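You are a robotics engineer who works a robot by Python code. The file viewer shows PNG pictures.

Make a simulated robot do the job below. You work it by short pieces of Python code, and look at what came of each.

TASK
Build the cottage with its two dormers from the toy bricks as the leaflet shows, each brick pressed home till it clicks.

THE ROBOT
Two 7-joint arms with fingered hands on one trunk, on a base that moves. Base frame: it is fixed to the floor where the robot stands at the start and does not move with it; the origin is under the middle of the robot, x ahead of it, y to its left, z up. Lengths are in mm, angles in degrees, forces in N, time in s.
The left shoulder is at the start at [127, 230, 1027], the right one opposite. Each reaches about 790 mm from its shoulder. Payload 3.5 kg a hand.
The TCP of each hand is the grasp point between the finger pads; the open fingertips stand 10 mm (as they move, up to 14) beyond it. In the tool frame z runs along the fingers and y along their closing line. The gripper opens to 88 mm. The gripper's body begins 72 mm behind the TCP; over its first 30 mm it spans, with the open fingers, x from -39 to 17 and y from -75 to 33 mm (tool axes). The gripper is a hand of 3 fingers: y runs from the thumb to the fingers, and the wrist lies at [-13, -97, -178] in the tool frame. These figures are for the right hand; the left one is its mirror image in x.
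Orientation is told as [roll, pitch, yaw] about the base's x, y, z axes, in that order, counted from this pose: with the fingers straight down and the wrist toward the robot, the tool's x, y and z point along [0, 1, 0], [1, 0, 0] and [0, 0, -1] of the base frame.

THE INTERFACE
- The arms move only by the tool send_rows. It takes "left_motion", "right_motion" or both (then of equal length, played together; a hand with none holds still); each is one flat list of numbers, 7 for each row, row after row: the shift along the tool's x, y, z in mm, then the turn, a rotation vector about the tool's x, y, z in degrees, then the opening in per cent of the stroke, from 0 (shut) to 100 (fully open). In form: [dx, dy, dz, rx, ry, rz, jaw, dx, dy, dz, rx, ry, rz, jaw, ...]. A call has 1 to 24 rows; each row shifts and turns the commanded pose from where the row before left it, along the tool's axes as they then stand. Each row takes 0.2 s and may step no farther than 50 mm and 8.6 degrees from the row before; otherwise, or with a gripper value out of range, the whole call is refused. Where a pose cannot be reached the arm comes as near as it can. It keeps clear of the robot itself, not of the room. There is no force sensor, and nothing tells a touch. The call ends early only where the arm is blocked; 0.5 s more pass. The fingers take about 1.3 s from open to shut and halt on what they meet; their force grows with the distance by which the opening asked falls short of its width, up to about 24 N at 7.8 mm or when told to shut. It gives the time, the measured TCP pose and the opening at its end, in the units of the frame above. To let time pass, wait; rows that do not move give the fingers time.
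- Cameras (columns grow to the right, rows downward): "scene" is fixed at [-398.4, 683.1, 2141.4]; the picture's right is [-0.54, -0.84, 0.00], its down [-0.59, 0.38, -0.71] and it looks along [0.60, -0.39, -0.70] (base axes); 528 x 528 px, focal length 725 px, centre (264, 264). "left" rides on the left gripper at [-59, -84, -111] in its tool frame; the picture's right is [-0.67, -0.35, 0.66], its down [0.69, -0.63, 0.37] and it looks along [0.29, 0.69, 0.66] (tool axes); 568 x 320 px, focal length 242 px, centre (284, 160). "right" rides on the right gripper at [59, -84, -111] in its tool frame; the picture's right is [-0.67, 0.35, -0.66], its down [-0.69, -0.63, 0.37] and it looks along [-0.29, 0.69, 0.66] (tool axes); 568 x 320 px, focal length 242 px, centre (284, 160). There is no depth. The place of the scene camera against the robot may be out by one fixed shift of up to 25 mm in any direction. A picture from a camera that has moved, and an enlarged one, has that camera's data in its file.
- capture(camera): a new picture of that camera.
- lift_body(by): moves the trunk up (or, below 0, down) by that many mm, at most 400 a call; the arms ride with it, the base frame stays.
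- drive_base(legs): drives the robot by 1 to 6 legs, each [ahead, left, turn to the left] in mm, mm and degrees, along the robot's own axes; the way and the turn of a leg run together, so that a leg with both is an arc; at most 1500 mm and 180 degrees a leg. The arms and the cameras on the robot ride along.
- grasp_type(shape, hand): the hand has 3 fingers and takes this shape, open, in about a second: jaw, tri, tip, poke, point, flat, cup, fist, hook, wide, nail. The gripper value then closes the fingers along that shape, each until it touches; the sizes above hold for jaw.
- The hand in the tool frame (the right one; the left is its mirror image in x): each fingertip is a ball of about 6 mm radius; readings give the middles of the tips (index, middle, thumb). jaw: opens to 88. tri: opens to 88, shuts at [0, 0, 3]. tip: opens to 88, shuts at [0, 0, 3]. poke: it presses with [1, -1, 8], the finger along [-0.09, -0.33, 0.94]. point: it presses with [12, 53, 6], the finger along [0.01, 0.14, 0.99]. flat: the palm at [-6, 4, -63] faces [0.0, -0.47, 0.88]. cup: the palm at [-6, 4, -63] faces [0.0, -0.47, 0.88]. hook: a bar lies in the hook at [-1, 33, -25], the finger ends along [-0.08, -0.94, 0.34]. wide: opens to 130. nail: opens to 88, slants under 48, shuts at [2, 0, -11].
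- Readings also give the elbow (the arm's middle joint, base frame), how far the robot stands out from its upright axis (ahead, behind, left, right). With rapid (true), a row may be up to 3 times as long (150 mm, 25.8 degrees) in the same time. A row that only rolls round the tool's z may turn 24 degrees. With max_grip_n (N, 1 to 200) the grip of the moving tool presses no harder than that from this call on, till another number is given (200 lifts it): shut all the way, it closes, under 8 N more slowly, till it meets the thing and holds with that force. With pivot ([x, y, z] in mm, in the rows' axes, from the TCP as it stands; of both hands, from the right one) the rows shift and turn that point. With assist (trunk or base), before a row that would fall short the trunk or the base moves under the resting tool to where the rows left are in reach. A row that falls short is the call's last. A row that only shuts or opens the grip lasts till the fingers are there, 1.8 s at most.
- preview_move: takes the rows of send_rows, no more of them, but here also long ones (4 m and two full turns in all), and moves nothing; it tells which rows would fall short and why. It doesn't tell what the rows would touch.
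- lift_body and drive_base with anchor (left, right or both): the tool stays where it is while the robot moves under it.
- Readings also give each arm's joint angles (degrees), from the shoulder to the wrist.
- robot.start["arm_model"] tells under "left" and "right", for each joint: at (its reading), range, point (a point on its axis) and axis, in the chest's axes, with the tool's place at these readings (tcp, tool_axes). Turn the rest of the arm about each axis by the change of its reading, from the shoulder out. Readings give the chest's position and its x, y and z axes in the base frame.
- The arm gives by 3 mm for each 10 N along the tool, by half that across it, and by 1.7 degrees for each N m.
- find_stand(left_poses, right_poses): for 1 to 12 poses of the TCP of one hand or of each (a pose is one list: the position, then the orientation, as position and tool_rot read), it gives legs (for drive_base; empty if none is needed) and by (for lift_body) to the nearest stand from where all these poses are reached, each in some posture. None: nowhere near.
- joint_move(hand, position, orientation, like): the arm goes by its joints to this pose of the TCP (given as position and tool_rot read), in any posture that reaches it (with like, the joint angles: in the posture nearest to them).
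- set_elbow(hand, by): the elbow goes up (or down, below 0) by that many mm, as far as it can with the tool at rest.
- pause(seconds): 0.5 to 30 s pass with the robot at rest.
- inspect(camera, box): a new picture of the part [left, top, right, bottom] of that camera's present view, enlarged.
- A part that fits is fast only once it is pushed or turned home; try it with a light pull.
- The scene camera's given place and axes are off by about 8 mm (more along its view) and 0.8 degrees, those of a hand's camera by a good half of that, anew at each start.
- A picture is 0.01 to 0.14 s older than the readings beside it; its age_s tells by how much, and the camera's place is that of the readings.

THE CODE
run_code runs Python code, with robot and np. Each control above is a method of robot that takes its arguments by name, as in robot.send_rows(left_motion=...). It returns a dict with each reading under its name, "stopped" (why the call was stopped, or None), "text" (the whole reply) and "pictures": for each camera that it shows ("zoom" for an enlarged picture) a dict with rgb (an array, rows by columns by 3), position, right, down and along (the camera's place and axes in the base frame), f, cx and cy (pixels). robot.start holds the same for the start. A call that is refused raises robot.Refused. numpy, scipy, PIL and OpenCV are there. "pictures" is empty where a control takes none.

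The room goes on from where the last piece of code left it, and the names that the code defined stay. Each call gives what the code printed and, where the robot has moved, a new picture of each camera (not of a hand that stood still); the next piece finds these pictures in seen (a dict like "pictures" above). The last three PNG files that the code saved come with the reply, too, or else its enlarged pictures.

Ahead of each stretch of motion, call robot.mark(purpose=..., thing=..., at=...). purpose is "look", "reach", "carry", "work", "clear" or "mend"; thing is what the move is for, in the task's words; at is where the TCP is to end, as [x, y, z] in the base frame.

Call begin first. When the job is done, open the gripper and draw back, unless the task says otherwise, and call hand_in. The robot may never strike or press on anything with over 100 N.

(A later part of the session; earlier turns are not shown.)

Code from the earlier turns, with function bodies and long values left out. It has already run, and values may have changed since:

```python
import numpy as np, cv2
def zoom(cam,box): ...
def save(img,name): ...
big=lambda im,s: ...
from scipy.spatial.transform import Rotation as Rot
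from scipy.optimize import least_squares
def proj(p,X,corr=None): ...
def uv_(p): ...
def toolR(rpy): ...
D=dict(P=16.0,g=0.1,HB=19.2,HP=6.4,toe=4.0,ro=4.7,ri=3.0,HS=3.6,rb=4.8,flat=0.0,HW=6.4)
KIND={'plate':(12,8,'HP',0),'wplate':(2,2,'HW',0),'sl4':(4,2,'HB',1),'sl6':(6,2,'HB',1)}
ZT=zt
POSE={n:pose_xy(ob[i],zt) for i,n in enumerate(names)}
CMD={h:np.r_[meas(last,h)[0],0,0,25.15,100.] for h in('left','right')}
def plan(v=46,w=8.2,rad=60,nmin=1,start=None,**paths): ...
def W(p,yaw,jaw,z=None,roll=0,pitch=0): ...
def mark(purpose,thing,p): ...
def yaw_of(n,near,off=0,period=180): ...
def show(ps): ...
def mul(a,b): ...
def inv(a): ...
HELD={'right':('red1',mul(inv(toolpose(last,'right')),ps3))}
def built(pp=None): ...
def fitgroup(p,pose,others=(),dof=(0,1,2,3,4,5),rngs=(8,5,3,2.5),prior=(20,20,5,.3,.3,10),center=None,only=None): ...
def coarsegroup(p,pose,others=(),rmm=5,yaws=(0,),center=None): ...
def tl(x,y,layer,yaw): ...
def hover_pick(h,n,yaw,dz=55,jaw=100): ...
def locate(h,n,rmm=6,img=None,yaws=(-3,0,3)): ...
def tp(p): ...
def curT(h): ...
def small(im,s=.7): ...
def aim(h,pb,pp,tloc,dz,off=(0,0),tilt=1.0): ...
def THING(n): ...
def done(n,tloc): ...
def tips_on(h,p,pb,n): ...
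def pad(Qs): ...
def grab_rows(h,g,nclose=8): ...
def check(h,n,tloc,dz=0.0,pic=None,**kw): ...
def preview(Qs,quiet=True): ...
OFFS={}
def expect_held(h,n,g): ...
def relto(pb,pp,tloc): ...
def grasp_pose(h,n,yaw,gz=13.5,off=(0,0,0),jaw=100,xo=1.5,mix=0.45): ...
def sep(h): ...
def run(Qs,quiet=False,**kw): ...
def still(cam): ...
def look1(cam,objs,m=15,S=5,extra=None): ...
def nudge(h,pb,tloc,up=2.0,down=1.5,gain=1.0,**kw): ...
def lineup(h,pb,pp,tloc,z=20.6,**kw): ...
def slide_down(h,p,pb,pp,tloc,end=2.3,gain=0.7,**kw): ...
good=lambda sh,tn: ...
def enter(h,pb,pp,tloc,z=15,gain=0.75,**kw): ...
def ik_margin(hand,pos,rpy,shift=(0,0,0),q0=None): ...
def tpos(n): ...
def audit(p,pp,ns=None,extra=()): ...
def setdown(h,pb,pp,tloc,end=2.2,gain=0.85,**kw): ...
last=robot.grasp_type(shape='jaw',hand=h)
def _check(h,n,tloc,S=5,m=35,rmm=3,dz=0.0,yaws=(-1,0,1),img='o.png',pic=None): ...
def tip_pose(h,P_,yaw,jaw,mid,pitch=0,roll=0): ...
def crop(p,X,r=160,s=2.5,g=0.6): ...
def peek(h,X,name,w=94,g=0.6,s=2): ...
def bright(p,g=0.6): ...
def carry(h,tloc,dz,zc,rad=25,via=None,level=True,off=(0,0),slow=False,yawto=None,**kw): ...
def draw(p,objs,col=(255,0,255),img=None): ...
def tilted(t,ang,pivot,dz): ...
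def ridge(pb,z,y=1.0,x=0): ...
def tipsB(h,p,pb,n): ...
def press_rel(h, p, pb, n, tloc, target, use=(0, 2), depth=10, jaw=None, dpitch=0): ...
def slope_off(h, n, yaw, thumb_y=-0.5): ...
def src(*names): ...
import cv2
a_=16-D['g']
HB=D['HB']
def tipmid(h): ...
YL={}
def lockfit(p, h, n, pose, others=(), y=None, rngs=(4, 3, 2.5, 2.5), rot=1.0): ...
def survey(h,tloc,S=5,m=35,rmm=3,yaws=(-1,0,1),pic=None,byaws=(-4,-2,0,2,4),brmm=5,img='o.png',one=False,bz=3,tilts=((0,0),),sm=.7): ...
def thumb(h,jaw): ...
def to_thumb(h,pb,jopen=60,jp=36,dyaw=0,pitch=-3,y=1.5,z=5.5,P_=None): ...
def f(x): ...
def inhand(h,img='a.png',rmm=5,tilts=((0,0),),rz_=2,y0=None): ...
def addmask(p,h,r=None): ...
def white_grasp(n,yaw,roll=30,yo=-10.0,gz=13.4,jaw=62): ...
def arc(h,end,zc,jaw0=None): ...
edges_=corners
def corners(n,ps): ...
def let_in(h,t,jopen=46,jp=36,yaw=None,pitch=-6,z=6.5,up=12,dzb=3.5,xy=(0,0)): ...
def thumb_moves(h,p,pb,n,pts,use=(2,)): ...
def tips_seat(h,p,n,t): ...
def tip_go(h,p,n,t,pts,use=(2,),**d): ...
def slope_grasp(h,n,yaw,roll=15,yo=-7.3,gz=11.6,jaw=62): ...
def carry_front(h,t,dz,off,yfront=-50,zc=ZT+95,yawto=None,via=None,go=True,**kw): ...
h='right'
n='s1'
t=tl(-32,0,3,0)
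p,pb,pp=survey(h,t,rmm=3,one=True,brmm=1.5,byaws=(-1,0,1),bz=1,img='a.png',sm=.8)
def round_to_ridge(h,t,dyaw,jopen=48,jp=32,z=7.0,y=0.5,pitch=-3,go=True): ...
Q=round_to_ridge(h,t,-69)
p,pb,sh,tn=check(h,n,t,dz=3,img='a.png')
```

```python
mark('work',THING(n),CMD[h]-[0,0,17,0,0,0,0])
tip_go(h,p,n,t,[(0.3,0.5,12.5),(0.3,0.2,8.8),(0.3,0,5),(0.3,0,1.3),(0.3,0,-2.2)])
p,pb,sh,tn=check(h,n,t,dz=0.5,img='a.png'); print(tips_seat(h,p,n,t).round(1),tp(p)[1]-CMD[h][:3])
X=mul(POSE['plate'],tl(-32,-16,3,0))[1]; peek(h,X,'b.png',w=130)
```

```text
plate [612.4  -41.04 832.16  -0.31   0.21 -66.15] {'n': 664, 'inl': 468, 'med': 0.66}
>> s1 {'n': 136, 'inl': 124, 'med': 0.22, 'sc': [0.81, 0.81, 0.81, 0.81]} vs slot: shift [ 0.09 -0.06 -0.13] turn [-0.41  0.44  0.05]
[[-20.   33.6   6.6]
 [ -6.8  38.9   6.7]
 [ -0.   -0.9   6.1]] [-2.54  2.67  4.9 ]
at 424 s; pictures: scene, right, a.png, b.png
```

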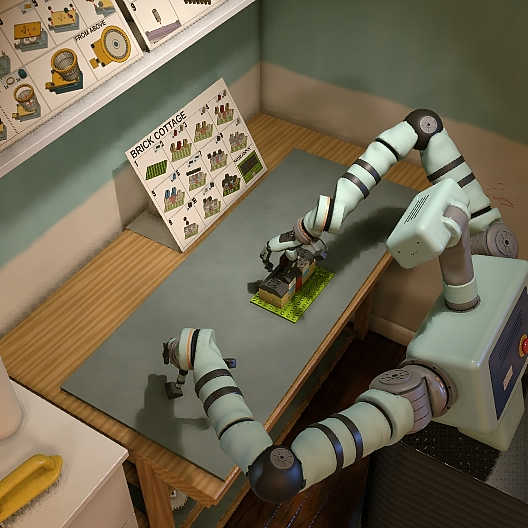

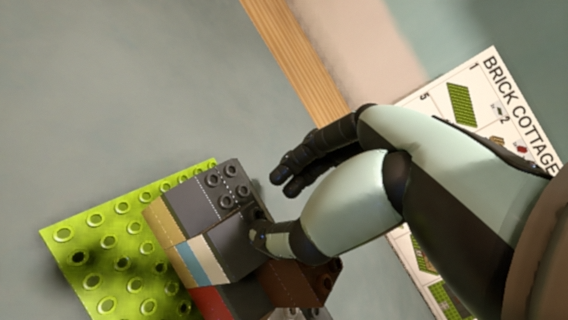

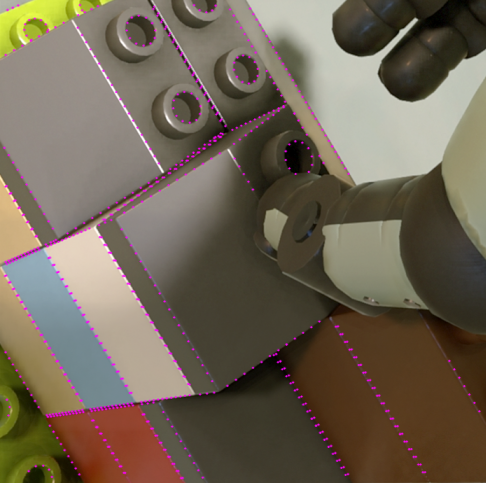

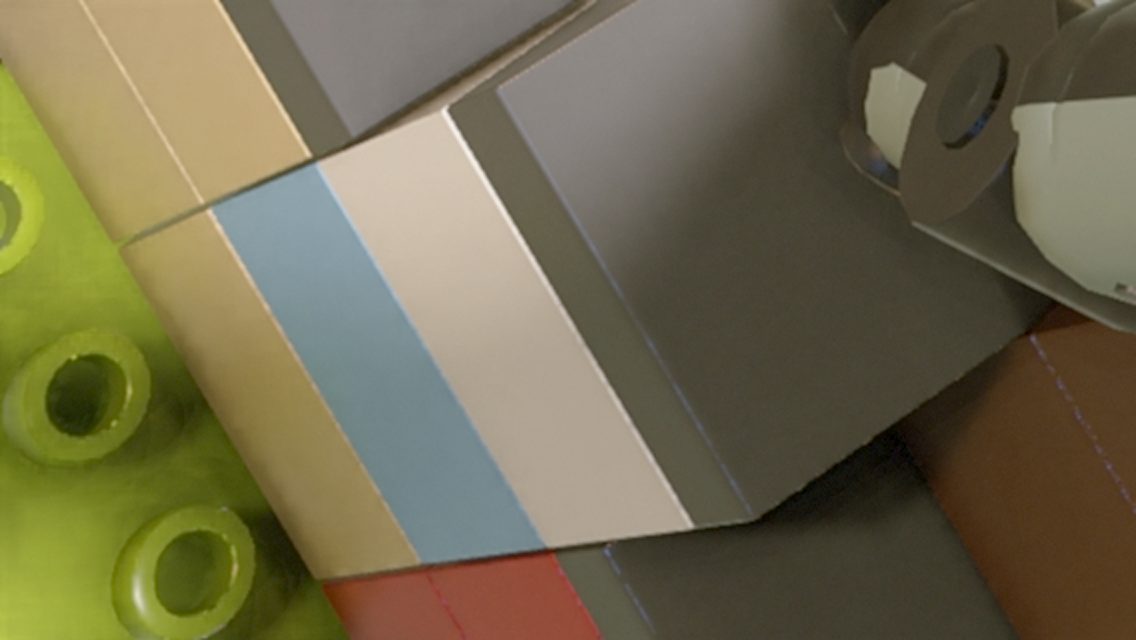

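```python
done('s1',t); OFFS['right']=np.array([1.0,-3.5,2.5])
locate('left','s5',img='a.png'); print(OFFS['left'],CMD['left'])
yw=yaw_of('s5',-13,period=90); g5=slope_grasp('left','s5',yw,yo=-8.0,gz=12.4); print(g5)
Rg=toolR(g5[3:6])
for nm,v in(('index',[-5.4,17.5,3.2]),('middle',[9.2,17.5,3.2]),('thumb',[0,-21.5,2.5])):
    X=g5[:3]-OFFS['left']+Rg@v; print(nm,(POSE['s5'][0].T@(X-POSE['s5'][1])).round(1))
hv=hover_pick('right','wplate',yaw_of('wplate',62,period=90),jaw=50,dz=40); print(hv,ik_margin('right',hv[:3]-[0,0,50],hv[3:6])[:3],KIND['wplate'])
a=CMD['right'].copy(); a[2]=ZT+135; a[3:5]=0; a[6]=40
b=hv.copy(); b[:2]+=(a[:2]-hv[:2])*0.28; b[2]=ZT+125; b[5]=57
Qr=plan(right=[a,b,hv],rad=30)['right']; Qs=pad({'right':Qr,'left':grab_rows('left',g5,5)}); r=preview(Qs)
for q in Qr: print(np.round(mul(inv(POSE['plate']),(np.eye(3),q[:3]))[1]).astype(int).tolist(),round(q[5]),end='; ')
```

```text
s5 was [499.77 351.91 832.68   0.     0.   -13.08] seen [499.46 352.04 832.08   0.     0.   -12.68] {'n': 215, 'inl': 198, 'med': 0.56}
[ 2.2  -4.    0.02] [499.7  342.11 897.83  15.     0.   -13.08  62.  ]
[499.64 340.94 844.76  15.     0.   -12.68  62.  ]
index [ 17.1 -11.8   8.2]
middle [17.1  2.3 12. ]
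thumb [-21.9  -6.7  10.2]
[ 727.56 -171.25  886.68    0.      0.     61.78   50.  ] (np.float64(0.005374019244476896), np.float64(32.046805910043346), 4) (2, 2, 'HW', 0)
9 rows: every row is in reach
[-37, 18, 107] 45; [-13, 22, 134] 47; [28, 29, 131] 50; [69, 36, 129] 54; [108, 43, 120] 57; [137, 47, 91] 59; [156, 51, 67] 61; [165, 52, 55] 62;
at 424 s; pictures: scene, a.png
```

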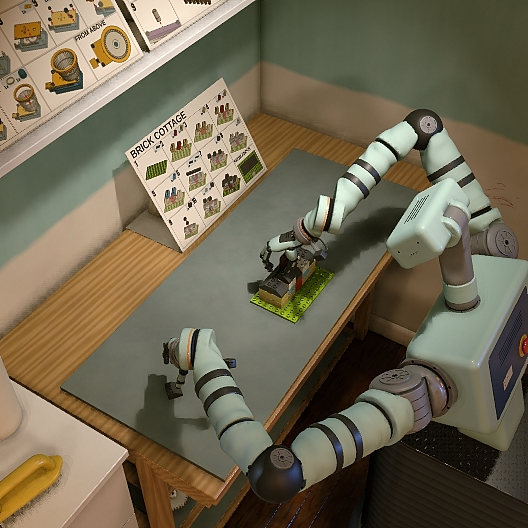

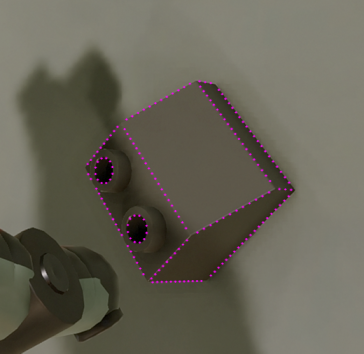

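```python
g5=slope_grasp('left','s5',yw,yo=-8.0,gz=11.3)
a=CMD['right'].copy(); a[2]=ZT+134; a[3:5]=0; a[6]=38
u=CMD['right'].copy(); u[2]=ZT+103; u[4]=-1.5; u[6]=34; u2=a.copy(); u2[2]=ZT+127; u2[:2]+=(hv[:2]-a[:2])*0.02
Qr=np.vstack([u,u2,plan(right=[(a*0.8+b*0.2),b,hv],rad=30,start={'right':u2})['right']]); Qs=pad({'right':Qr,'left':grab_rows('left',g5,5)}); r=preview(Qs)
for q in Qr: print(np.round(mul(inv(POSE['plate']),(np.eye(3),q[:3]))[1]).astype(int).tolist(),round(q[5]),end='; ')
expect_held('left','s5',g5); mark('reach',THING('s5'),g5); run(Qs,max_grip_n=11); p,ps=inhand('left',y0=1.6,img='a.png')
```

```text
9 rows: every row is in reach
[-37, 18, 103] 45; [-33, 19, 128] 45; [-13, 22, 131] 47; [28, 29, 131] 50; [69, 36, 128] 54; [108, 43, 120] 57; [137, 47, 91] 59; [156, 51, 67] 61; [165, 52, 55] 62; right t=426.0 pos[ 727.7 -169.   885.7] rot[ 0.2  0.4 62.2] d[ 0.14  2.25 -0.98] [0.2  0.4  0.42] w=43.0 tips[[5.2, 26.9, 3.0], [-8.9, 28.1, 2.3], [-0.1, -28.0, 1.3]] elbow(uv)[ 296. -712.] 1127.8
left t=426.0 pos[499.6 341.5 845.7] rot[ 15.1   0.  -12.5] d[-0.04  0.56  2.04] [0.1  0.   0.18] w=24.4 tips[[-4.9, 16.0, 4.1], [9.5, 17.5, 3.6], [-0.4, -24.7, 2.7]] elbow(uv)[249. 267.] 1052.2
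free [  4.15  -2.75  13.05 164.43  -0.72  89.48] {'n': 66, 'inl': 62, 'med': 0.17, 'sc': [0.67, 0.67, 0.67, 0.67]}
s5 [498.09 351.16 832.17  -0.39   0.27 -12.16] {'n': 67, 'inl': 63, 'med': 0.24, 'sc': 0.67} in hand [  4.34  -2.38  13.46 164.47  -0.27  89.64]
tips in brick frame (z over its top): [[18.3, -11.5, -12.1], [19.9, 2.2, -7.8], [-22.4, -7.3, -9.7]] T-cmd [-0.89  2.18  0.36]
at 426 s; pictures: scene, right, left, a.png
```

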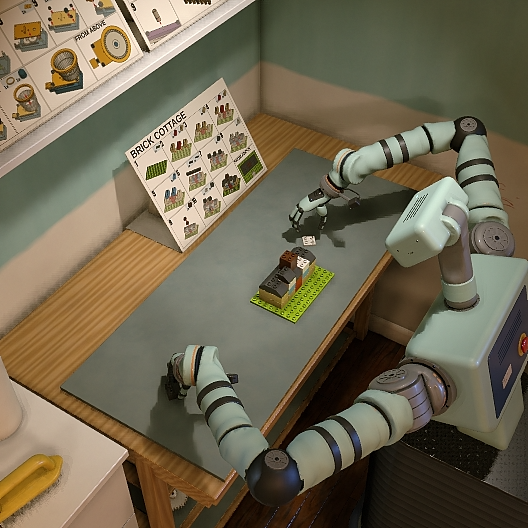

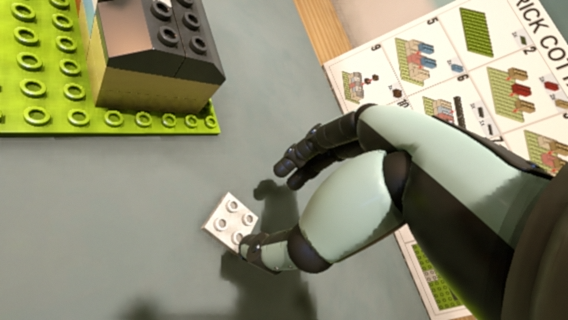

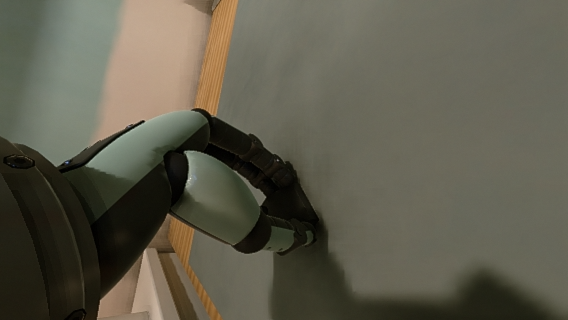

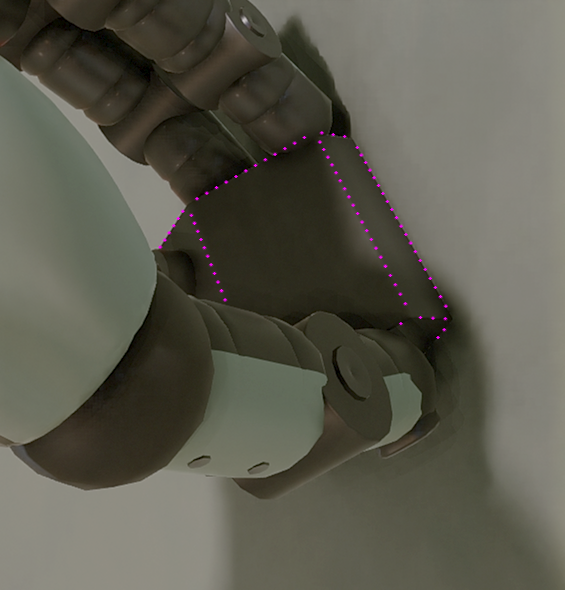

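```python
h='left'; n='s5'; t=tl(32,0,3,0)
via=tuple(uv_(mul(POSE['plate'],(np.eye(3),np.array([-150.,-38,0])))[1][:2]))
carry_front(h,t,12,(6,-9),yfront=-54,zc=ZT+102,yawto=-66,via=via,go=False); print(last['left_fingertips'])
```

```text
16 rows: every row is in reach
[-405, 54, 19] -13; [-405, 54, 58] -13; [-389, 48, 89] -14; [-352, 36, 90] -18; [-315, 23, 89] -22; [-278, 10, 89] -27; [-241, -3, 88] -31; [-203, -14, 88] -35; [-165, -24, 87] -40; [-126, -32, 87] -44; [-87, -39, 86] -49; [-48, -44, 85] -55; [-8, -49, 85] -60; [31, -49, 83] -65; [38, -22, 78] -67; [38, -9, 76] -67; [[-4.9, 16.0, 4.1], [9.5, 17.5, 3.6], [-0.4, -24.7, 2.7]]
at 426 s; pictures: scene
```

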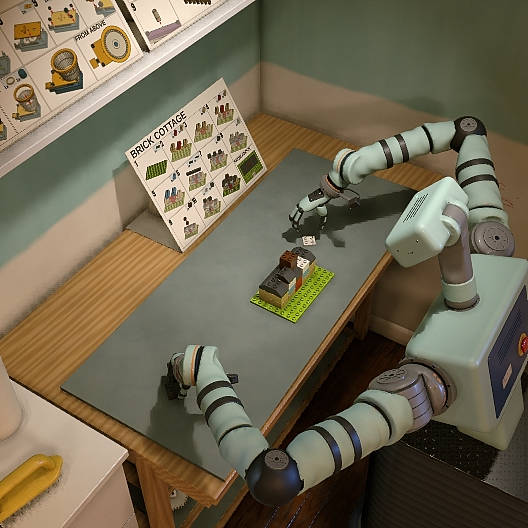

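```python
mark('reach',THING(n),CMD[h]); run({h:np.array([CMD[h]])},max_grip_n=11); p,ps=inhand('left',y0=1.6,img='a.png')
```

```text
left t=426.3 pos[499.6 341.6 845.4] rot[ 15.1   0.  -12.5] d[-0.04  0.66  1.74] [0.1  0.   0.18] w=25.1 tips[[-4.9, 16.0, 4.1], [8.5, 16.6, 3.0], [0.3, -23.7, 1.6]] elbow(uv)[249. 267.] 1052.2
free [  4.01  -2.14  11.49 164.73  -1.49  88.86] {'n': 63, 'inl': 51, 'med': 0.25, 'sc': [0.56, 0.55, 0.55, 0.55]}
s5 [498.16 350.41 833.71  -0.14   1.21 -11.11] {'n': 63, 'inl': 52, 'med': 0.24, 'sc': 0.55} in hand [  4.03  -2.1   11.54 164.73  -1.45  88.87]
tips in brick frame (z over its top): [[17.7, -11.0, -13.5], [18.6, 1.6, -8.9], [-21.9, -5.7, -10.5]] T-cmd [-0.92  2.28  0.13]
at 426 s; pictures: scene, a.png
```

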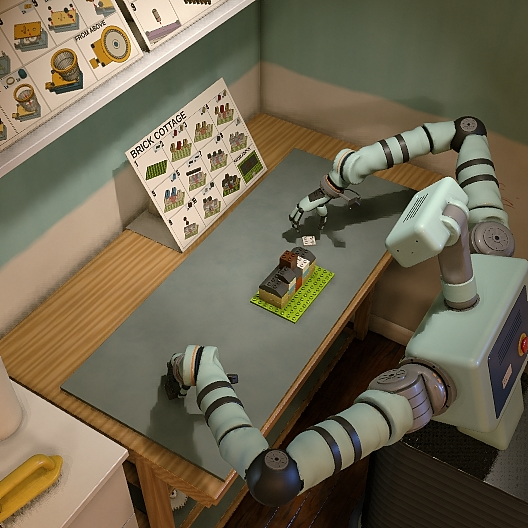

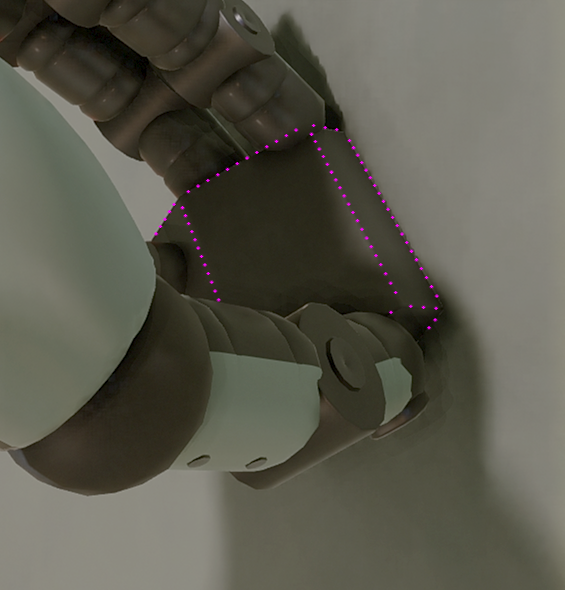

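```python
p,pb,pp=carry_front(h,t,12,(6.5,-9),yfront=-54,zc=ZT+102,yawto=-66,via=via,img='a.png',sm=1); edges_(pb,pp,t); tips_on(h,p,pb,n)
```

```text
16 rows: every row is in reach
[-404, 54, 21] -13; [-404, 54, 60] -13; [-388, 48, 91] -14; [-351, 35, 91] -19; [-314, 22, 91] -23; [-277, 9, 90] -27; [-240, -3, 89] -31; [-202, -14, 89] -35; [-164, -24, 88] -40; [-126, -33, 87] -45; [-87, -40, 87] -50; [-47, -44, 86] -55; [-8, -49, 85] -61; [31, -49, 83] -66; [39, -22, 78] -68; [38, -9, 76] -68; left t=430.6 pos[614.5 -84.3 919.7] rot[ 15.3  -0.7 -67.6] d[-0.55  1.99  1.17] [0.   0.4  0.02] w=25.0 tips[[-4.9, 16.0, 4.1], [8.5, 16.6, 3.0], [-0.1, -22.2, 1.7]] elbow(uv)[448.  36.] 1023.9
free [  3.97  -3.64   9.88 165.9   -3.17  88.6 ] 0.54 [0.48, 0.49]
s5 {'n': 62, 'inl': 50, 'med': 0.38, 'sc': 0.49} in hand [  4.68  -1.35  12.21 164.61  -0.86  89.85]
plate [612.58 -41.43 831.43  -0.11   0.19 -66.38] {'n': 667, 'inl': 551, 'med': 0.54} T-cmd [-1.79  3.52 -0.84]
>> vs slot: shift [ 4.85 -8.32 11.78] turn [ 0.05 -0.1  -0.87]
[[-11.19, -23.88, 11.74], [-10.95, -8.08, 11.75], [-10.71, 7.72, 11.77]]
[[20.4, -24.36, 11.8], [20.64, -8.56, 11.81], [20.88, 7.24, 11.82]]
tips in brick frame (z over its top): [[17.2, -11.5, -13.2], [17.8, 1.1, -8.6], [-21.0, -7.3, -10.1]] T-cmd [-1.79  3.52 -0.84]
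at 431 s; pictures: scene, left, a.png
```

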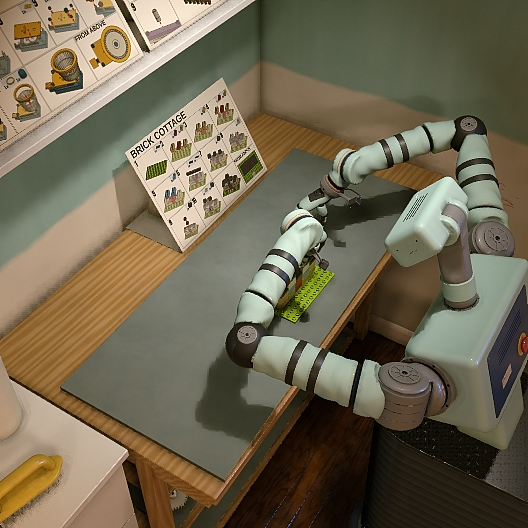

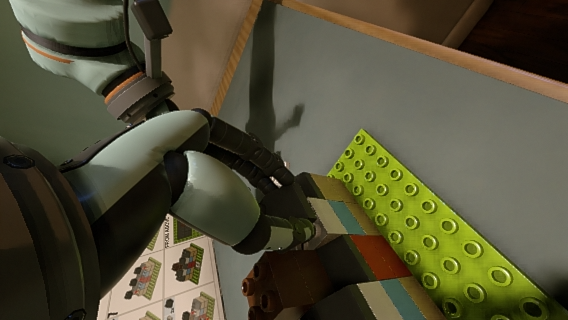

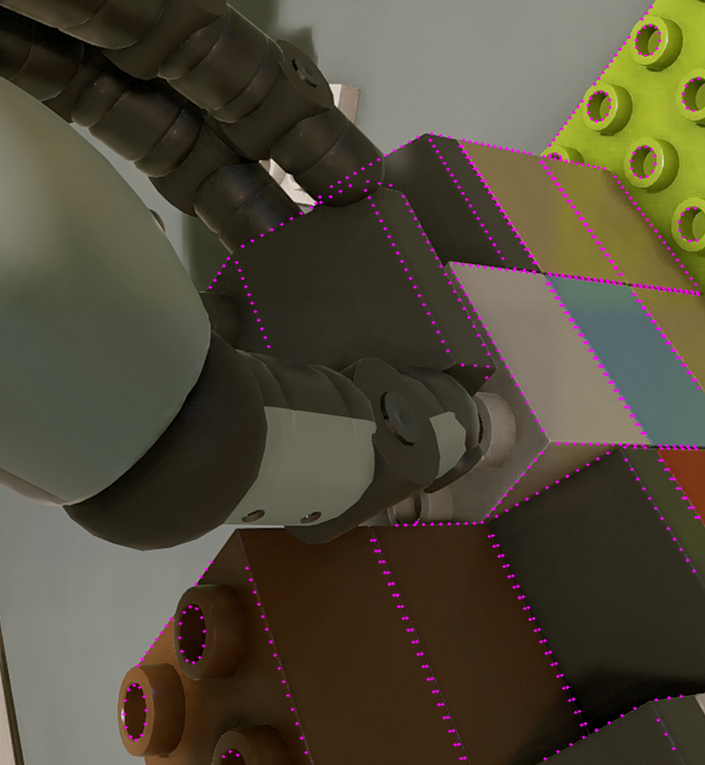

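```python
x0,y0=180,160
crop=p['rgb'][y0:y0+270,x0:x0+340].astype(float); b=(255*np.clip((crop-8)/55.,0,1)**0.9).astype(np.uint8)
save(cv2.resize(cv2.GaussianBlur(b,(0,0),0.8),None,fx=3,fy=3,interpolation=cv2.INTER_CUBIC),'a.png')
oth=built(pp)
for y in(-3.5,-3,-2.5,-2,-1.5,-1,-0.5):
    q,i=lockfit(p,h,n,pb,oth,y=y,rngs=(5,4,3,2.5),rot=0.5); print(y,show(mul(inv(tp(p)),q)),i,relto(q,pp,t)[0])
```

```text
-3.5 [  3.46  -3.5    9.86 164.24  -2.48  89.47] {'n': 59, 'inl': 54, 'med': 0.65, 'sc': 0.49} [  2.63 -10.07  13.68]
-3 [  3.72  -3.    10.42 164.24  -2.01  89.64] {'n': 60, 'inl': 53, 'med': 0.55, 'sc': 0.49} [ 3.15 -9.69 13.22]
-2.5 [  3.99  -2.5   10.98 164.29  -1.64  89.81] {'n': 62, 'inl': 49, 'med': 0.56, 'sc': 0.49} [ 3.67 -9.29 12.76]
-2 [  4.25  -2.    11.52 164.3   -1.16  89.94] {'n': 62, 'inl': 46, 'med': 0.52, 'sc': 0.49} [ 4.18 -8.91 12.32]
-1.5 [  4.5   -1.5   12.05 164.27  -0.61  90.11] {'n': 62, 'inl': 47, 'med': 0.43, 'sc': 0.49} [ 4.69 -8.54 11.89]
-1 [  4.69  -1.    12.56 164.09  -0.09  90.31] {'n': 61, 'inl': 44, 'med': 0.42, 'sc': 0.48} [ 5.2  -8.22 11.45]
-0.5 [  4.85  -0.51  13.   163.87   0.54  90.52] {'n': 60, 'inl': 45, 'med': 0.36, 'sc': 0.47} [ 5.71 -7.97 11.07]
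at 431 s; pictures: a.png
```

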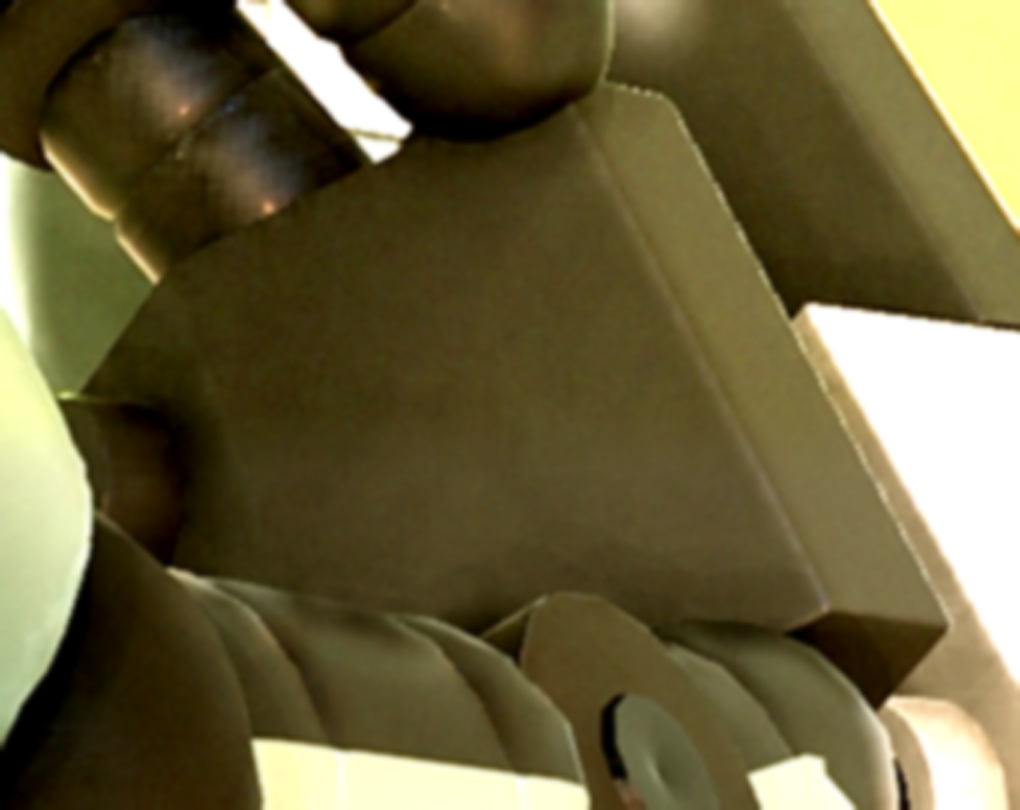

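```python
P3=np.array([[a_,-a_,0],[-a_,-a_,0],[-a_,-a_,6.5],[a_,0,HB]]); U=(np.array([(671,96),(951,622),(830,609),(170,268)],float)+.5)/3-.5+[x0,y0]
def f(x):
    Rm=Rot.from_rotvec(np.radians(x[3:])).as_matrix()@pb[0]; return np.r_[(proj(p,P3@Rm.T+pb[1]+x[:3])-U).ravel(),x[3:]/2]
print(f(np.zeros(6)))
s=least_squares(f,np.zeros(6)); print(s.x,s.fun)
q=(Rot.from_rotvec(np.radians(s.x[3:])).as_matrix()@pb[0],pb[1]+s.x[:3]); print(show(mul(inv(tp(p)),q)),relto(q,pp,t),tipmid(h))
```

```text
[-5.36 -5.15 -0.99  0.09 -1.7   1.67 -3.45  2.59  0.    0.    0.  ]
[ 0.36  0.3  -0.21  2.58 -1.51  0.84] [-0.43 -0.64  0.01  0.78 -0.04 -0.49  0.45  0.31  1.29 -0.75  0.42]
[  5.06  -1.49  12.53 167.01  -2.82  89.47] (array([ 4.72, -7.87, 11.57]), array([ 2.45,  1.68, -0.02])) -2.9499999999999993
at 431 s; pictures: none, as the robot has not moved
```

```python
x=s.x*np.array([0.7,0.7,0.7,0.5,0.5,0.6]); pb=(Rot.from_rotvec(np.radians(x[3:])).as_matrix()@pb[0],pb[1]+x[:3]); HELD[h]=(n,mul(inv(tp(p)),pb)); YL.pop(h,None)
def survey_keep(h,tloc,img='a.png',sm=.9):
    n,inh=HELD[h]; pb=mul(curT(h),inh); tg=mul(POSE['plate'],tloc); p=addmask(look1(h,[(n,pb),(n,tg)],m=24),h); pb=mul(tp(p),inh)
    pp=coarsegroup(p,POSE['plate'],[(n,pb)],rmm=3,yaws=(-1,0,1),center=tg[1]); pp,i2=fitgroup(p,pp,[(n,pb)],center=tg[1],rngs=(10,8,5,3,2.5,2.5)); POSE['plate']=pp
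    q,i=lockfit(p,h,n,pb,built(pp),y=inh[1][1],rngs=(5,4,3,2.5),rot=1.5)
    print('plate',show(pp),i2,'T-cmd',tp(p)[1]-CMD[h][:3]); print('>> kept',*relto(pb,pp,tloc),'refit',*relto(q,pp,tloc),i)
    save(small(draw(p,built(pp)+[(n,pb)],img=bright(p,0.55)),sm),img); return p,pb,pp
mark('carry',THING(n),aim(h,pb,pp,t,3))
run({h:np.array([aim(h,pb,pp,t,z,off=o,tilt=0.3) for z,o in((9.5,(3,-5)),(7.6,(1.3,-2.4)),(6.4,(0.9,-1.6)))])},quiet=True)
p,pb,pp=survey_keep(h,t)
```

```text
plate [612.75 -40.77 832.36  -0.06   0.3  -66.33] {'n': 611, 'inl': 533, 'med': 0.6} T-cmd [-1.06  4.44 -0.78]
>> kept [ 0.7  -0.96  5.57] [0.71 0.55 0.13] refit [ 0.7  -0.86  5.74] [0.87 0.36 0.23] {'n': 64, 'inl': 54, 'med': 0.58, 'sc': 0.49}
at 432 s; pictures: scene, left, a.png
```

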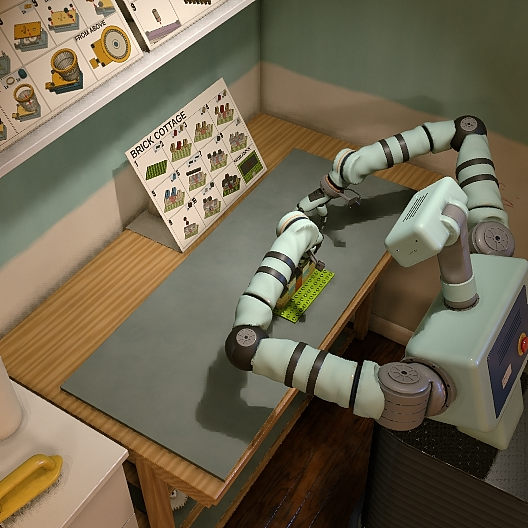

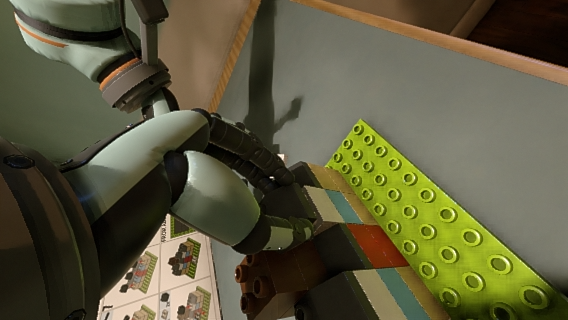

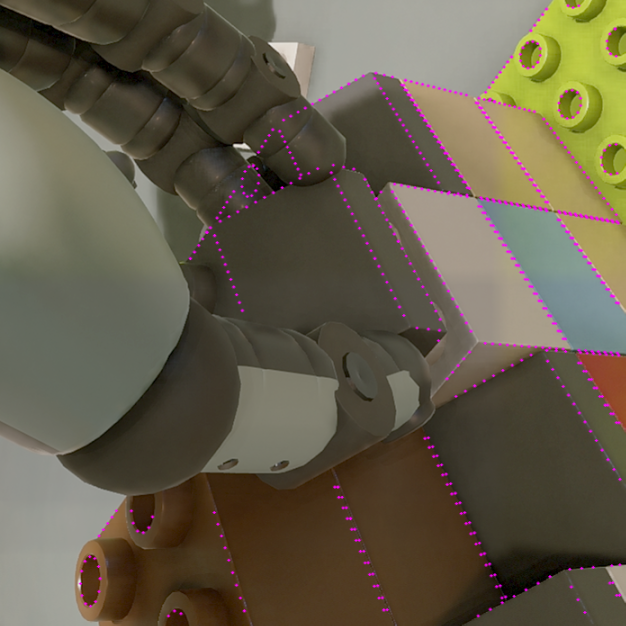

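```python
run({h:np.array([aim(h,pb,pp,t,z,off=(0.1,-0.1),tilt=0.0) for z in(5.5,4.4,2.9)])},quiet=True)
p,pb,pp=survey_keep(h,t)
```

```text
plate [611.94 -40.72 831.84  -0.16   0.28 -66.42] {'n': 555, 'inl': 473, 'med': 0.63} T-cmd [-2.17  3.38  0.38]
>> kept [ 1.01 -0.9   4.56] [0.73 0.58 0.12] refit [ 0.99 -0.99  4.96] [ 1.67  0.41 -0.9 ] {'n': 55, 'inl': 46, 'med': 0.47, 'sc': 0.41}
at 433 s; pictures: scene, a.png
```

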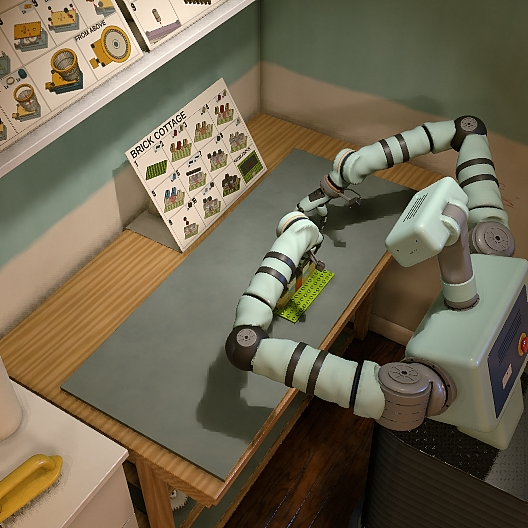

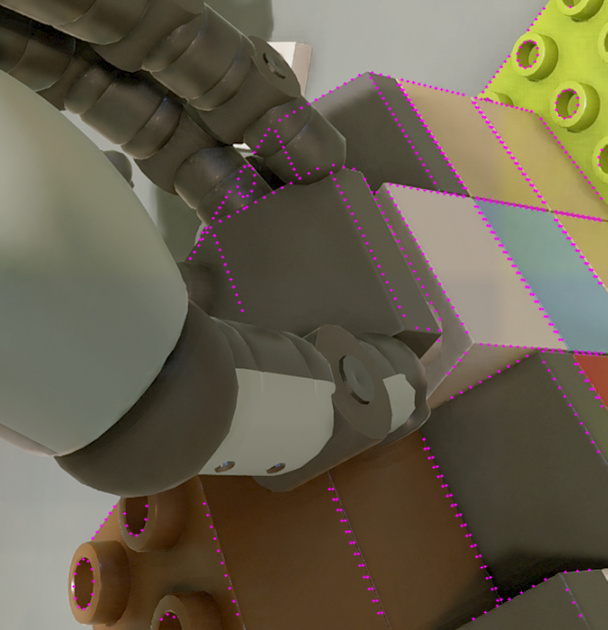

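```python
ex,ey=pp[0][:,0],pp[0][:,1]
q=CMD[h].copy(); q[:3]+=-0.9*ex+0.8*ey+[0,0,0.8]
run({h:np.array([q])},quiet=True)
p,pb,pp=survey_keep(h,t)
OFFS[h][2]=1.0
Q=round_to_ridge(h,t,69,go=False); print(Q.round(1))
```

```text
plate [611.96 -42.33 831.83  -0.11   0.23 -66.36] {'n': 607, 'inl': 518, 'med': 0.62} T-cmd [-2.45  1.66 -0.23]
>> kept [ 0.14 -0.41  4.74] [0.71 0.58 0.09] refit [ 0.13 -0.46  5.15] [-0.3   0.9  -0.23] {'n': 61, 'inl': 49, 'med': 0.62, 'sc': 0.47}
[-26.3  -8.3  12.5]
12 rows: every row is in reach
[[620.3 -78.1 911.5  14.9  -1.3 -67.4  48. ]
 [616.7 -79.7 921.5  14.9  -1.3 -67.4  48. ]
 [619.2 -80.8 933.5  13.8  -1.5 -62.1  48. ]
 [623.2 -81.9 934.   12.2  -1.6 -54.6  46. ]
 [626.3 -82.2 934.4  10.5  -1.8 -47.1  42. ]
 [628.7 -82.4 934.8   8.9  -2.  -39.6  38. ]
 [631.4 -81.9 935.    7.3  -2.2 -32.1  34. ]
 [635.2 -81.  935.    5.7  -2.4 -24.6  32. ]
 [639.4 -80.5 935.    4.1  -2.5 -17.1  32. ]
 [643.4 -77.2 934.9   2.4  -2.7  -9.6  32. ]
 [647.  -73.8 934.7   0.8  -2.9  -2.1  32. ]
 [648.7 -72.1 934.6   0.   -3.    1.6  32. ]]
at 433 s; pictures: scene, a.png
```

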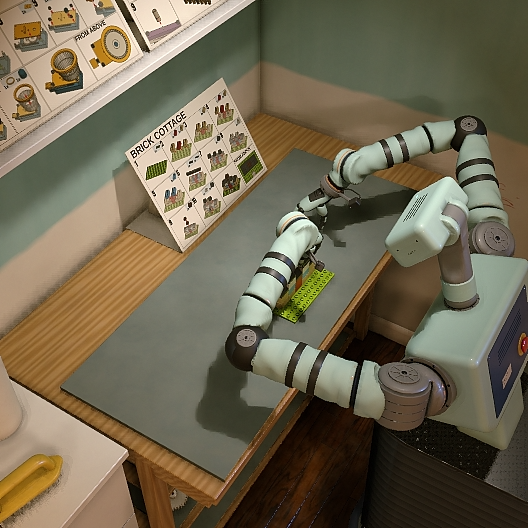

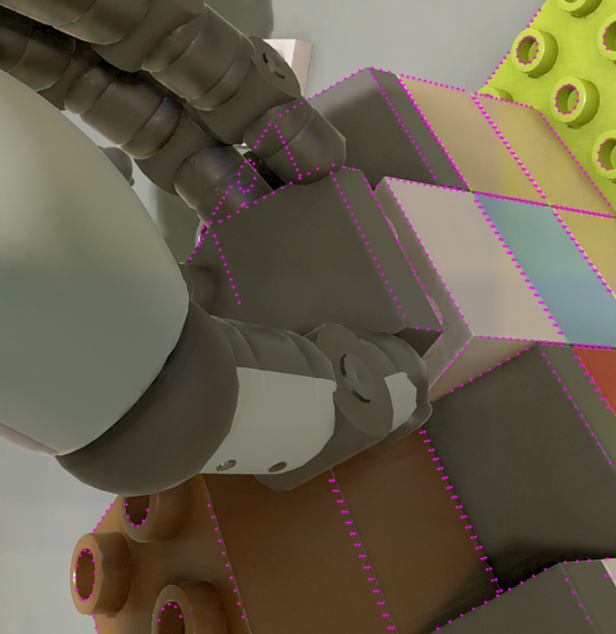

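```python
Q=round_to_ridge(h,t,69)
p,pb,sh,tn=check(h,n,t,dz=3,img='a.png'); print(tips_seat(h,p,n,t).round(1),tp(p)[1]-CMD[h][:3])
```

```text
[-26.3  -8.3  12.5]
12 rows: every row is in reach
plate [613.73 -41.35 833.25  -0.18   0.16 -65.96] {'n': 787, 'inl': 578, 'med': 0.68}
>> s5 {'n': 145, 'inl': 133, 'med': 0.26, 'sc': [0.77, 0.77, 0.77, 0.77]} vs slot: shift [0.09 0.05 3.27] turn [ 0.04  1.02 -0.3 ]
[[18.5 34.4 16.2]
 [ 5.8 39.4 15.7]
 [-1.  -1.  15.4]] [-2.65  2.7  -0.46]
at 437 s; pictures: scene, left, a.png
```

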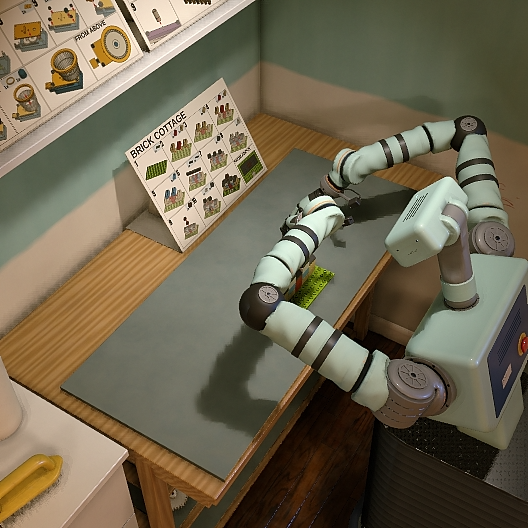

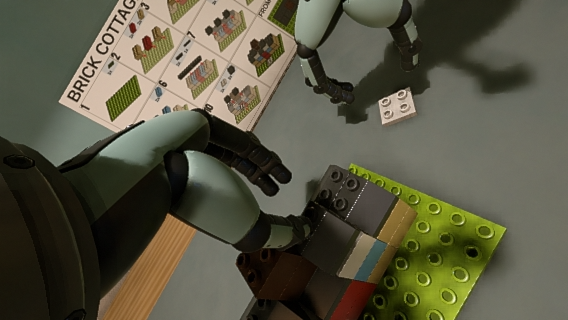

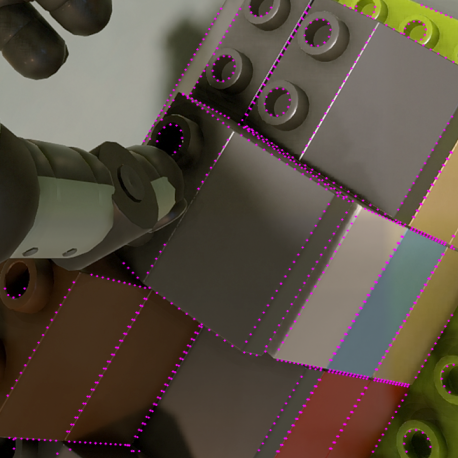

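```python
mark('work',THING(n),CMD[h]-[0,0,17,0,0,0,0])
tip_go(h,p,n,t,[(-0.5,0,12.5),(-0.4,0.2,8.8),(-0.4,0.3,5),(-0.4,0.3,1.3),(-0.4,0.3,-2.2)])
p,pb,sh,tn=check(h,n,t,dz=0.5,img='a.png'); print(tips_seat(h,p,n,t).round(1),tp(p)[1]-CMD[h][:3])
X=mul(POSE['plate'],tl(32,-16,3,0))[1]; peek(h,X,'b.png',w=130)
```

```text
plate [615.01 -40.63 832.57  -0.12   0.18 -66.1 ] {'n': 724, 'inl': 566, 'med': 0.65}
>> s5 {'n': 130, 'inl': 120, 'med': 0.29, 'sc': [0.76, 0.76, 0.76, 0.76]} vs slot: shift [ 0.06 -0.   -0.39] turn [-0.67  0.02 -0.26]
[[19.5 33.5  6.6]
 [ 6.7 38.5  6.1]
 [-0.  -0.6  5.3]] [-3.34  1.97  6.97]
at 438 s; pictures: scene, left, a.png, b.png
```

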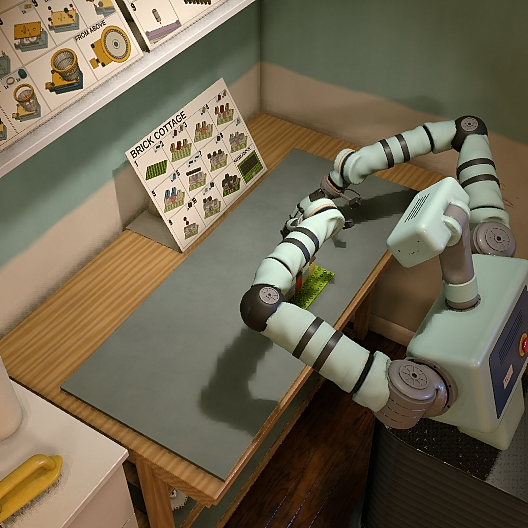

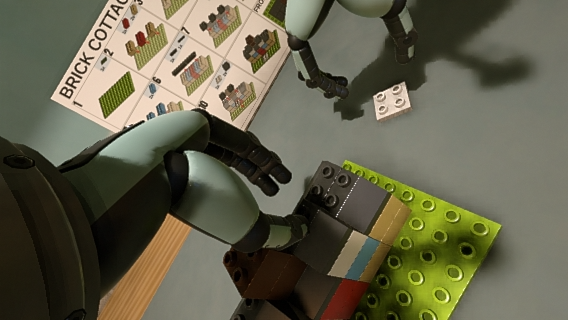

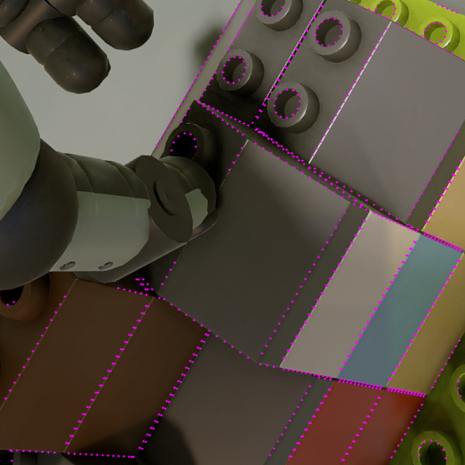

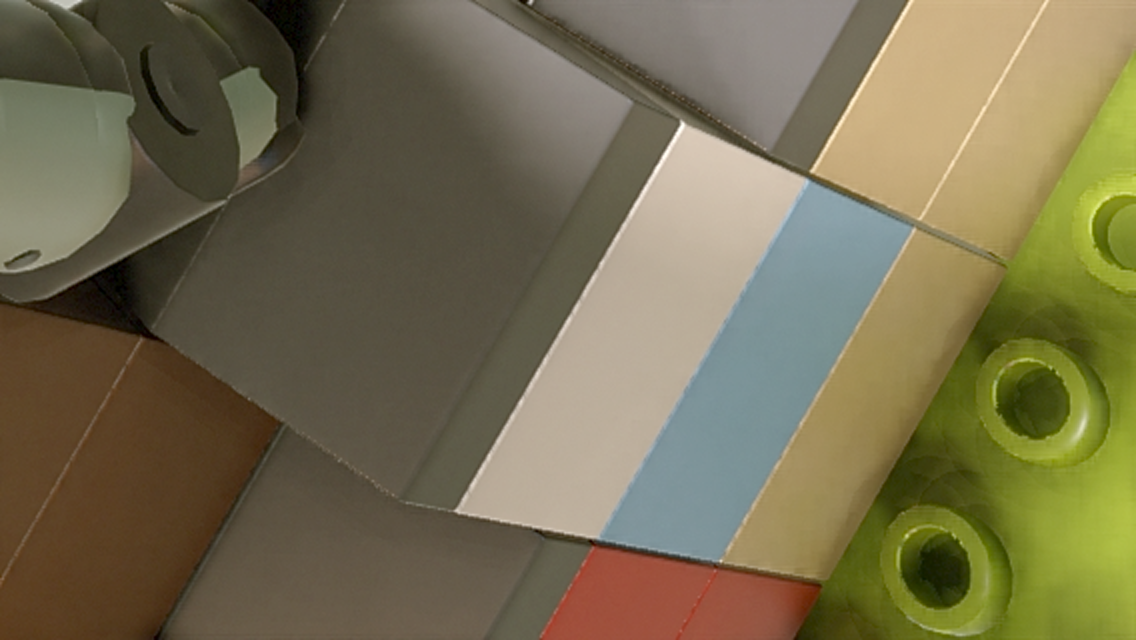

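```python
done('s5',t); OFFS['left']=np.array([1.8,-3.0,1.0])
locate('right','wplate',img='a.png')
mark('reach',THING('wplate'),POSE['wplate'][1]+[0,0,4])
last=robot.grasp_type(shape='nail',hand='right'); CMD['right'][6]=100
print(last['right_fingertips'],last['right_gripper_width'],last['right_position'],last['right_tool_rot'],last['stopped'])
```

```text
wplate was [ 727.56 -171.25  832.68    0.      0.    -28.22] seen [ 727.98 -171.39  832.39    0.      0.    -28.06] {'n': 213, 'inl': 201, 'med': 0.34}
[[0.1, 48.9, 2.0], [-7.8, -2.8, -35.6], [0.0, -48.5, 2.3]] 82.3 [728.0, -170.4, 885.2] [0.3, 0.1, 62.0] None
at 439 s; pictures: scene, right, a.png
```

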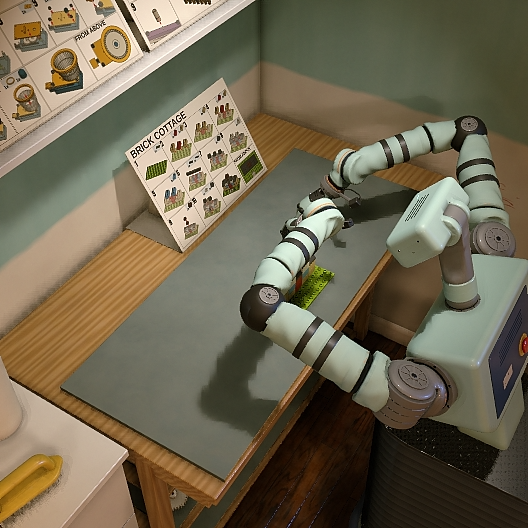

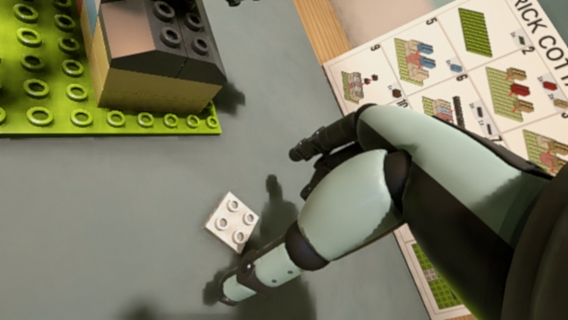

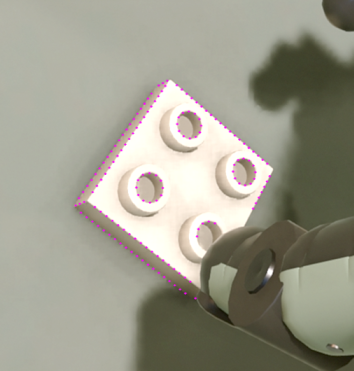

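```python
def PL(x,y,z): return mul(POSE['plate'],(np.eye(3),np.array([x,y,z],float)))[1]
u=CMD['left'].copy(); u[2]=ZT+104; u[4]=-1.5; u[6]=36
u2=u.copy(); u2[2]=ZT+132; u2[4]=0; u2[6]=42
e=W(PL(-235,-15,150),-45,100); b=u2*0.75+e*0.25; b[2]=ZT+145
Ql=np.vstack([u,u2,plan(left=[b,e],rad=30,start={'left':u2})['left']])
yw=yaw_of('wplate',62,period=90); g=grasp_pose('right','wplate',yw,gz=24,xo=0,jaw=47); print(g,OFFS['right'])
N=len(Ql); s_=np.linspace(0,1,N+1)[1:]; s_=s_*s_*(3-2*s_); Qr=CMD['right']+(g-CMD['right'])*s_[:,None]; Qr[:,6]=np.maximum(47,100-53*np.arange(1,N+1)/5)
Qs={'left':Ql,'right':Qr}; r=preview(Qs)
if 'every row is in reach' in r['text']:
    mark('reach',THING('wplate'),g); run(Qs)
    p=look1('right',[('wplate',POSE['wplate'])],m=20); save(draw(p,[('wplate',POSE['wplate'])]),'a.png'); print(last['right_gripper_width'])
```

```text
[ 728.86 -173.62  858.46    0.      0.     61.94   47.  ] [ 0.95 -0.48  2.29]
10 rows: every row is in reach
left t=442.1 pos[505.5 169.6 982.3] rot[ -0.1   0.  -45. ] d[-1.07  1.75 -1.02] [-0.1  0.   0. ] w=87.4 tips[[-5.3, 49.0, 2.1], [8.5, 50.3, 3.5], [0.4, -50.7, 1.5]] elbow(uv)[320. 230.] 1060.8
right t=442.1 pos[ 728.4 -168.8  855.3] rot[ 0.3  0.2 62. ] d[-0.46  4.82 -3.16] [0.3  0.2  0.06] w=41.2 tips[[0.2, 26.3, -11.4], [-8.0, -2.7, -39.8], [0.0, -27.1, -11.0]] elbow(uv)[ 302. -714.] 1121.3
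41.2
at 442 s; pictures: scene, right, left, a.png
```

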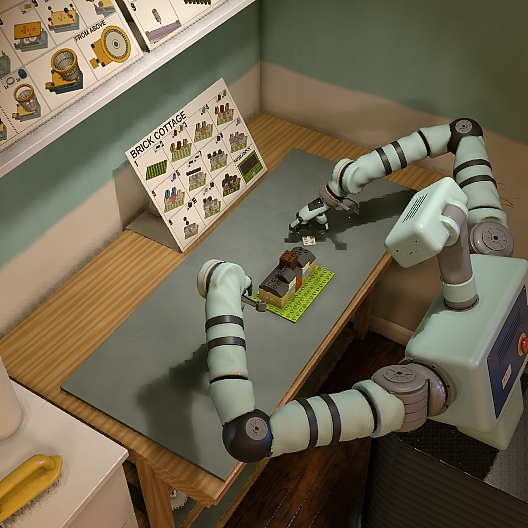

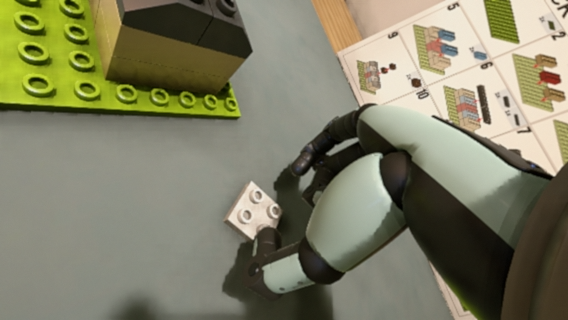

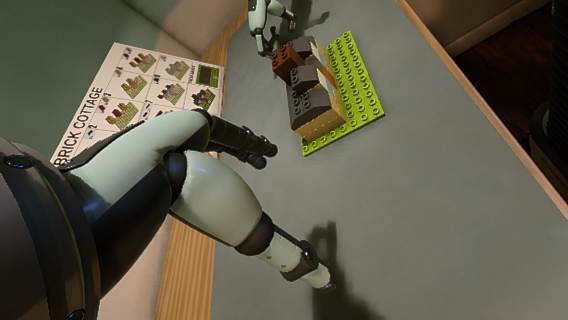

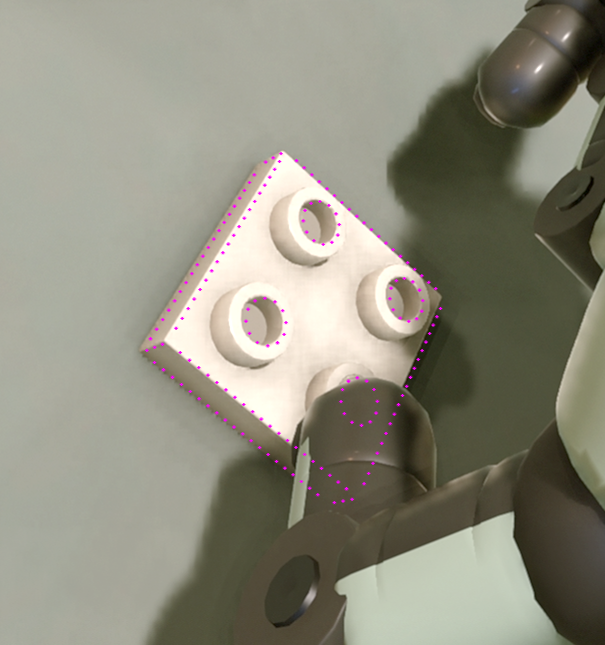

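```python
z=zoom('left',[222,0,322,56]); a=big(bright(z),1)
z=zoom('scene',[282,200,342,260]); save(np.vstack([a,cv2.resize(bright(z),(568,568))]),'b.png')
def nailmask(p,h):
    T=tp(p); S=p['f']/241.5; m=np.zeros(p['rgb'].shape[:2],np.uint8); tips=np.array(last[h+'_fingertips']); I=lambda a:tuple(int(x) for x in a)
    for t_,sg in((tips[0],1),(tips[2],-1)):
        a=proj(p,T[0]@t_+T[1]); b=proj(p,T[0]@(t_+[0,sg*16,-12])+T[1]); d=np.linalg.norm(T[0]@t_+T[1]-p['position'])
        cv2.line(m,I(a),I(b),255,int(2*8.2*p['f']/d))
    P_=np.array([(250,262),(296,236),(303,205),(320,165),(345,150),(568,150),(568,320),(250,320)],float); cv2.fillPoly(m,[((P_-[284,160])*S+[p['cx'],p['cy']]).astype(np.int32)],255)
    p['mask']=m; return p
_am2=addmask
def addmask(p,h,r=None): return nailmask(p,h) if (r or last)[h+'_shape']=='nail' else _am2(p,h,r)
ps=locate('right','wplate',rmm=3); p=addmask(look1('right',[('wplate',ps)],m=20),'right')
im=draw(p,[('wplate',ps)]); im[p['mask']>0]=(im[p['mask']>0]*0.6).astype(np.uint8); save(im,'a.png'); tips_on('right',p,ps,'wplate'); print(OFFS['right'])
```

```text
wplate was [ 727.98 -171.39  832.39    0.      0.    -28.06] seen [ 727.44 -171.33  832.33    0.      0.    -28.08] {'n': 196, 'inl': 184, 'med': 0.41}
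tips in brick frame (z over its top): [[-1.9, 27.8, 27.5], [6.4, -1.1, 56.0], [-1.7, -25.6, 27.4]] T-cmd [-2.3   4.35 -3.91]
[ 2.3  -4.35  3.91]
at 442 s; pictures: b.png, a.png
```

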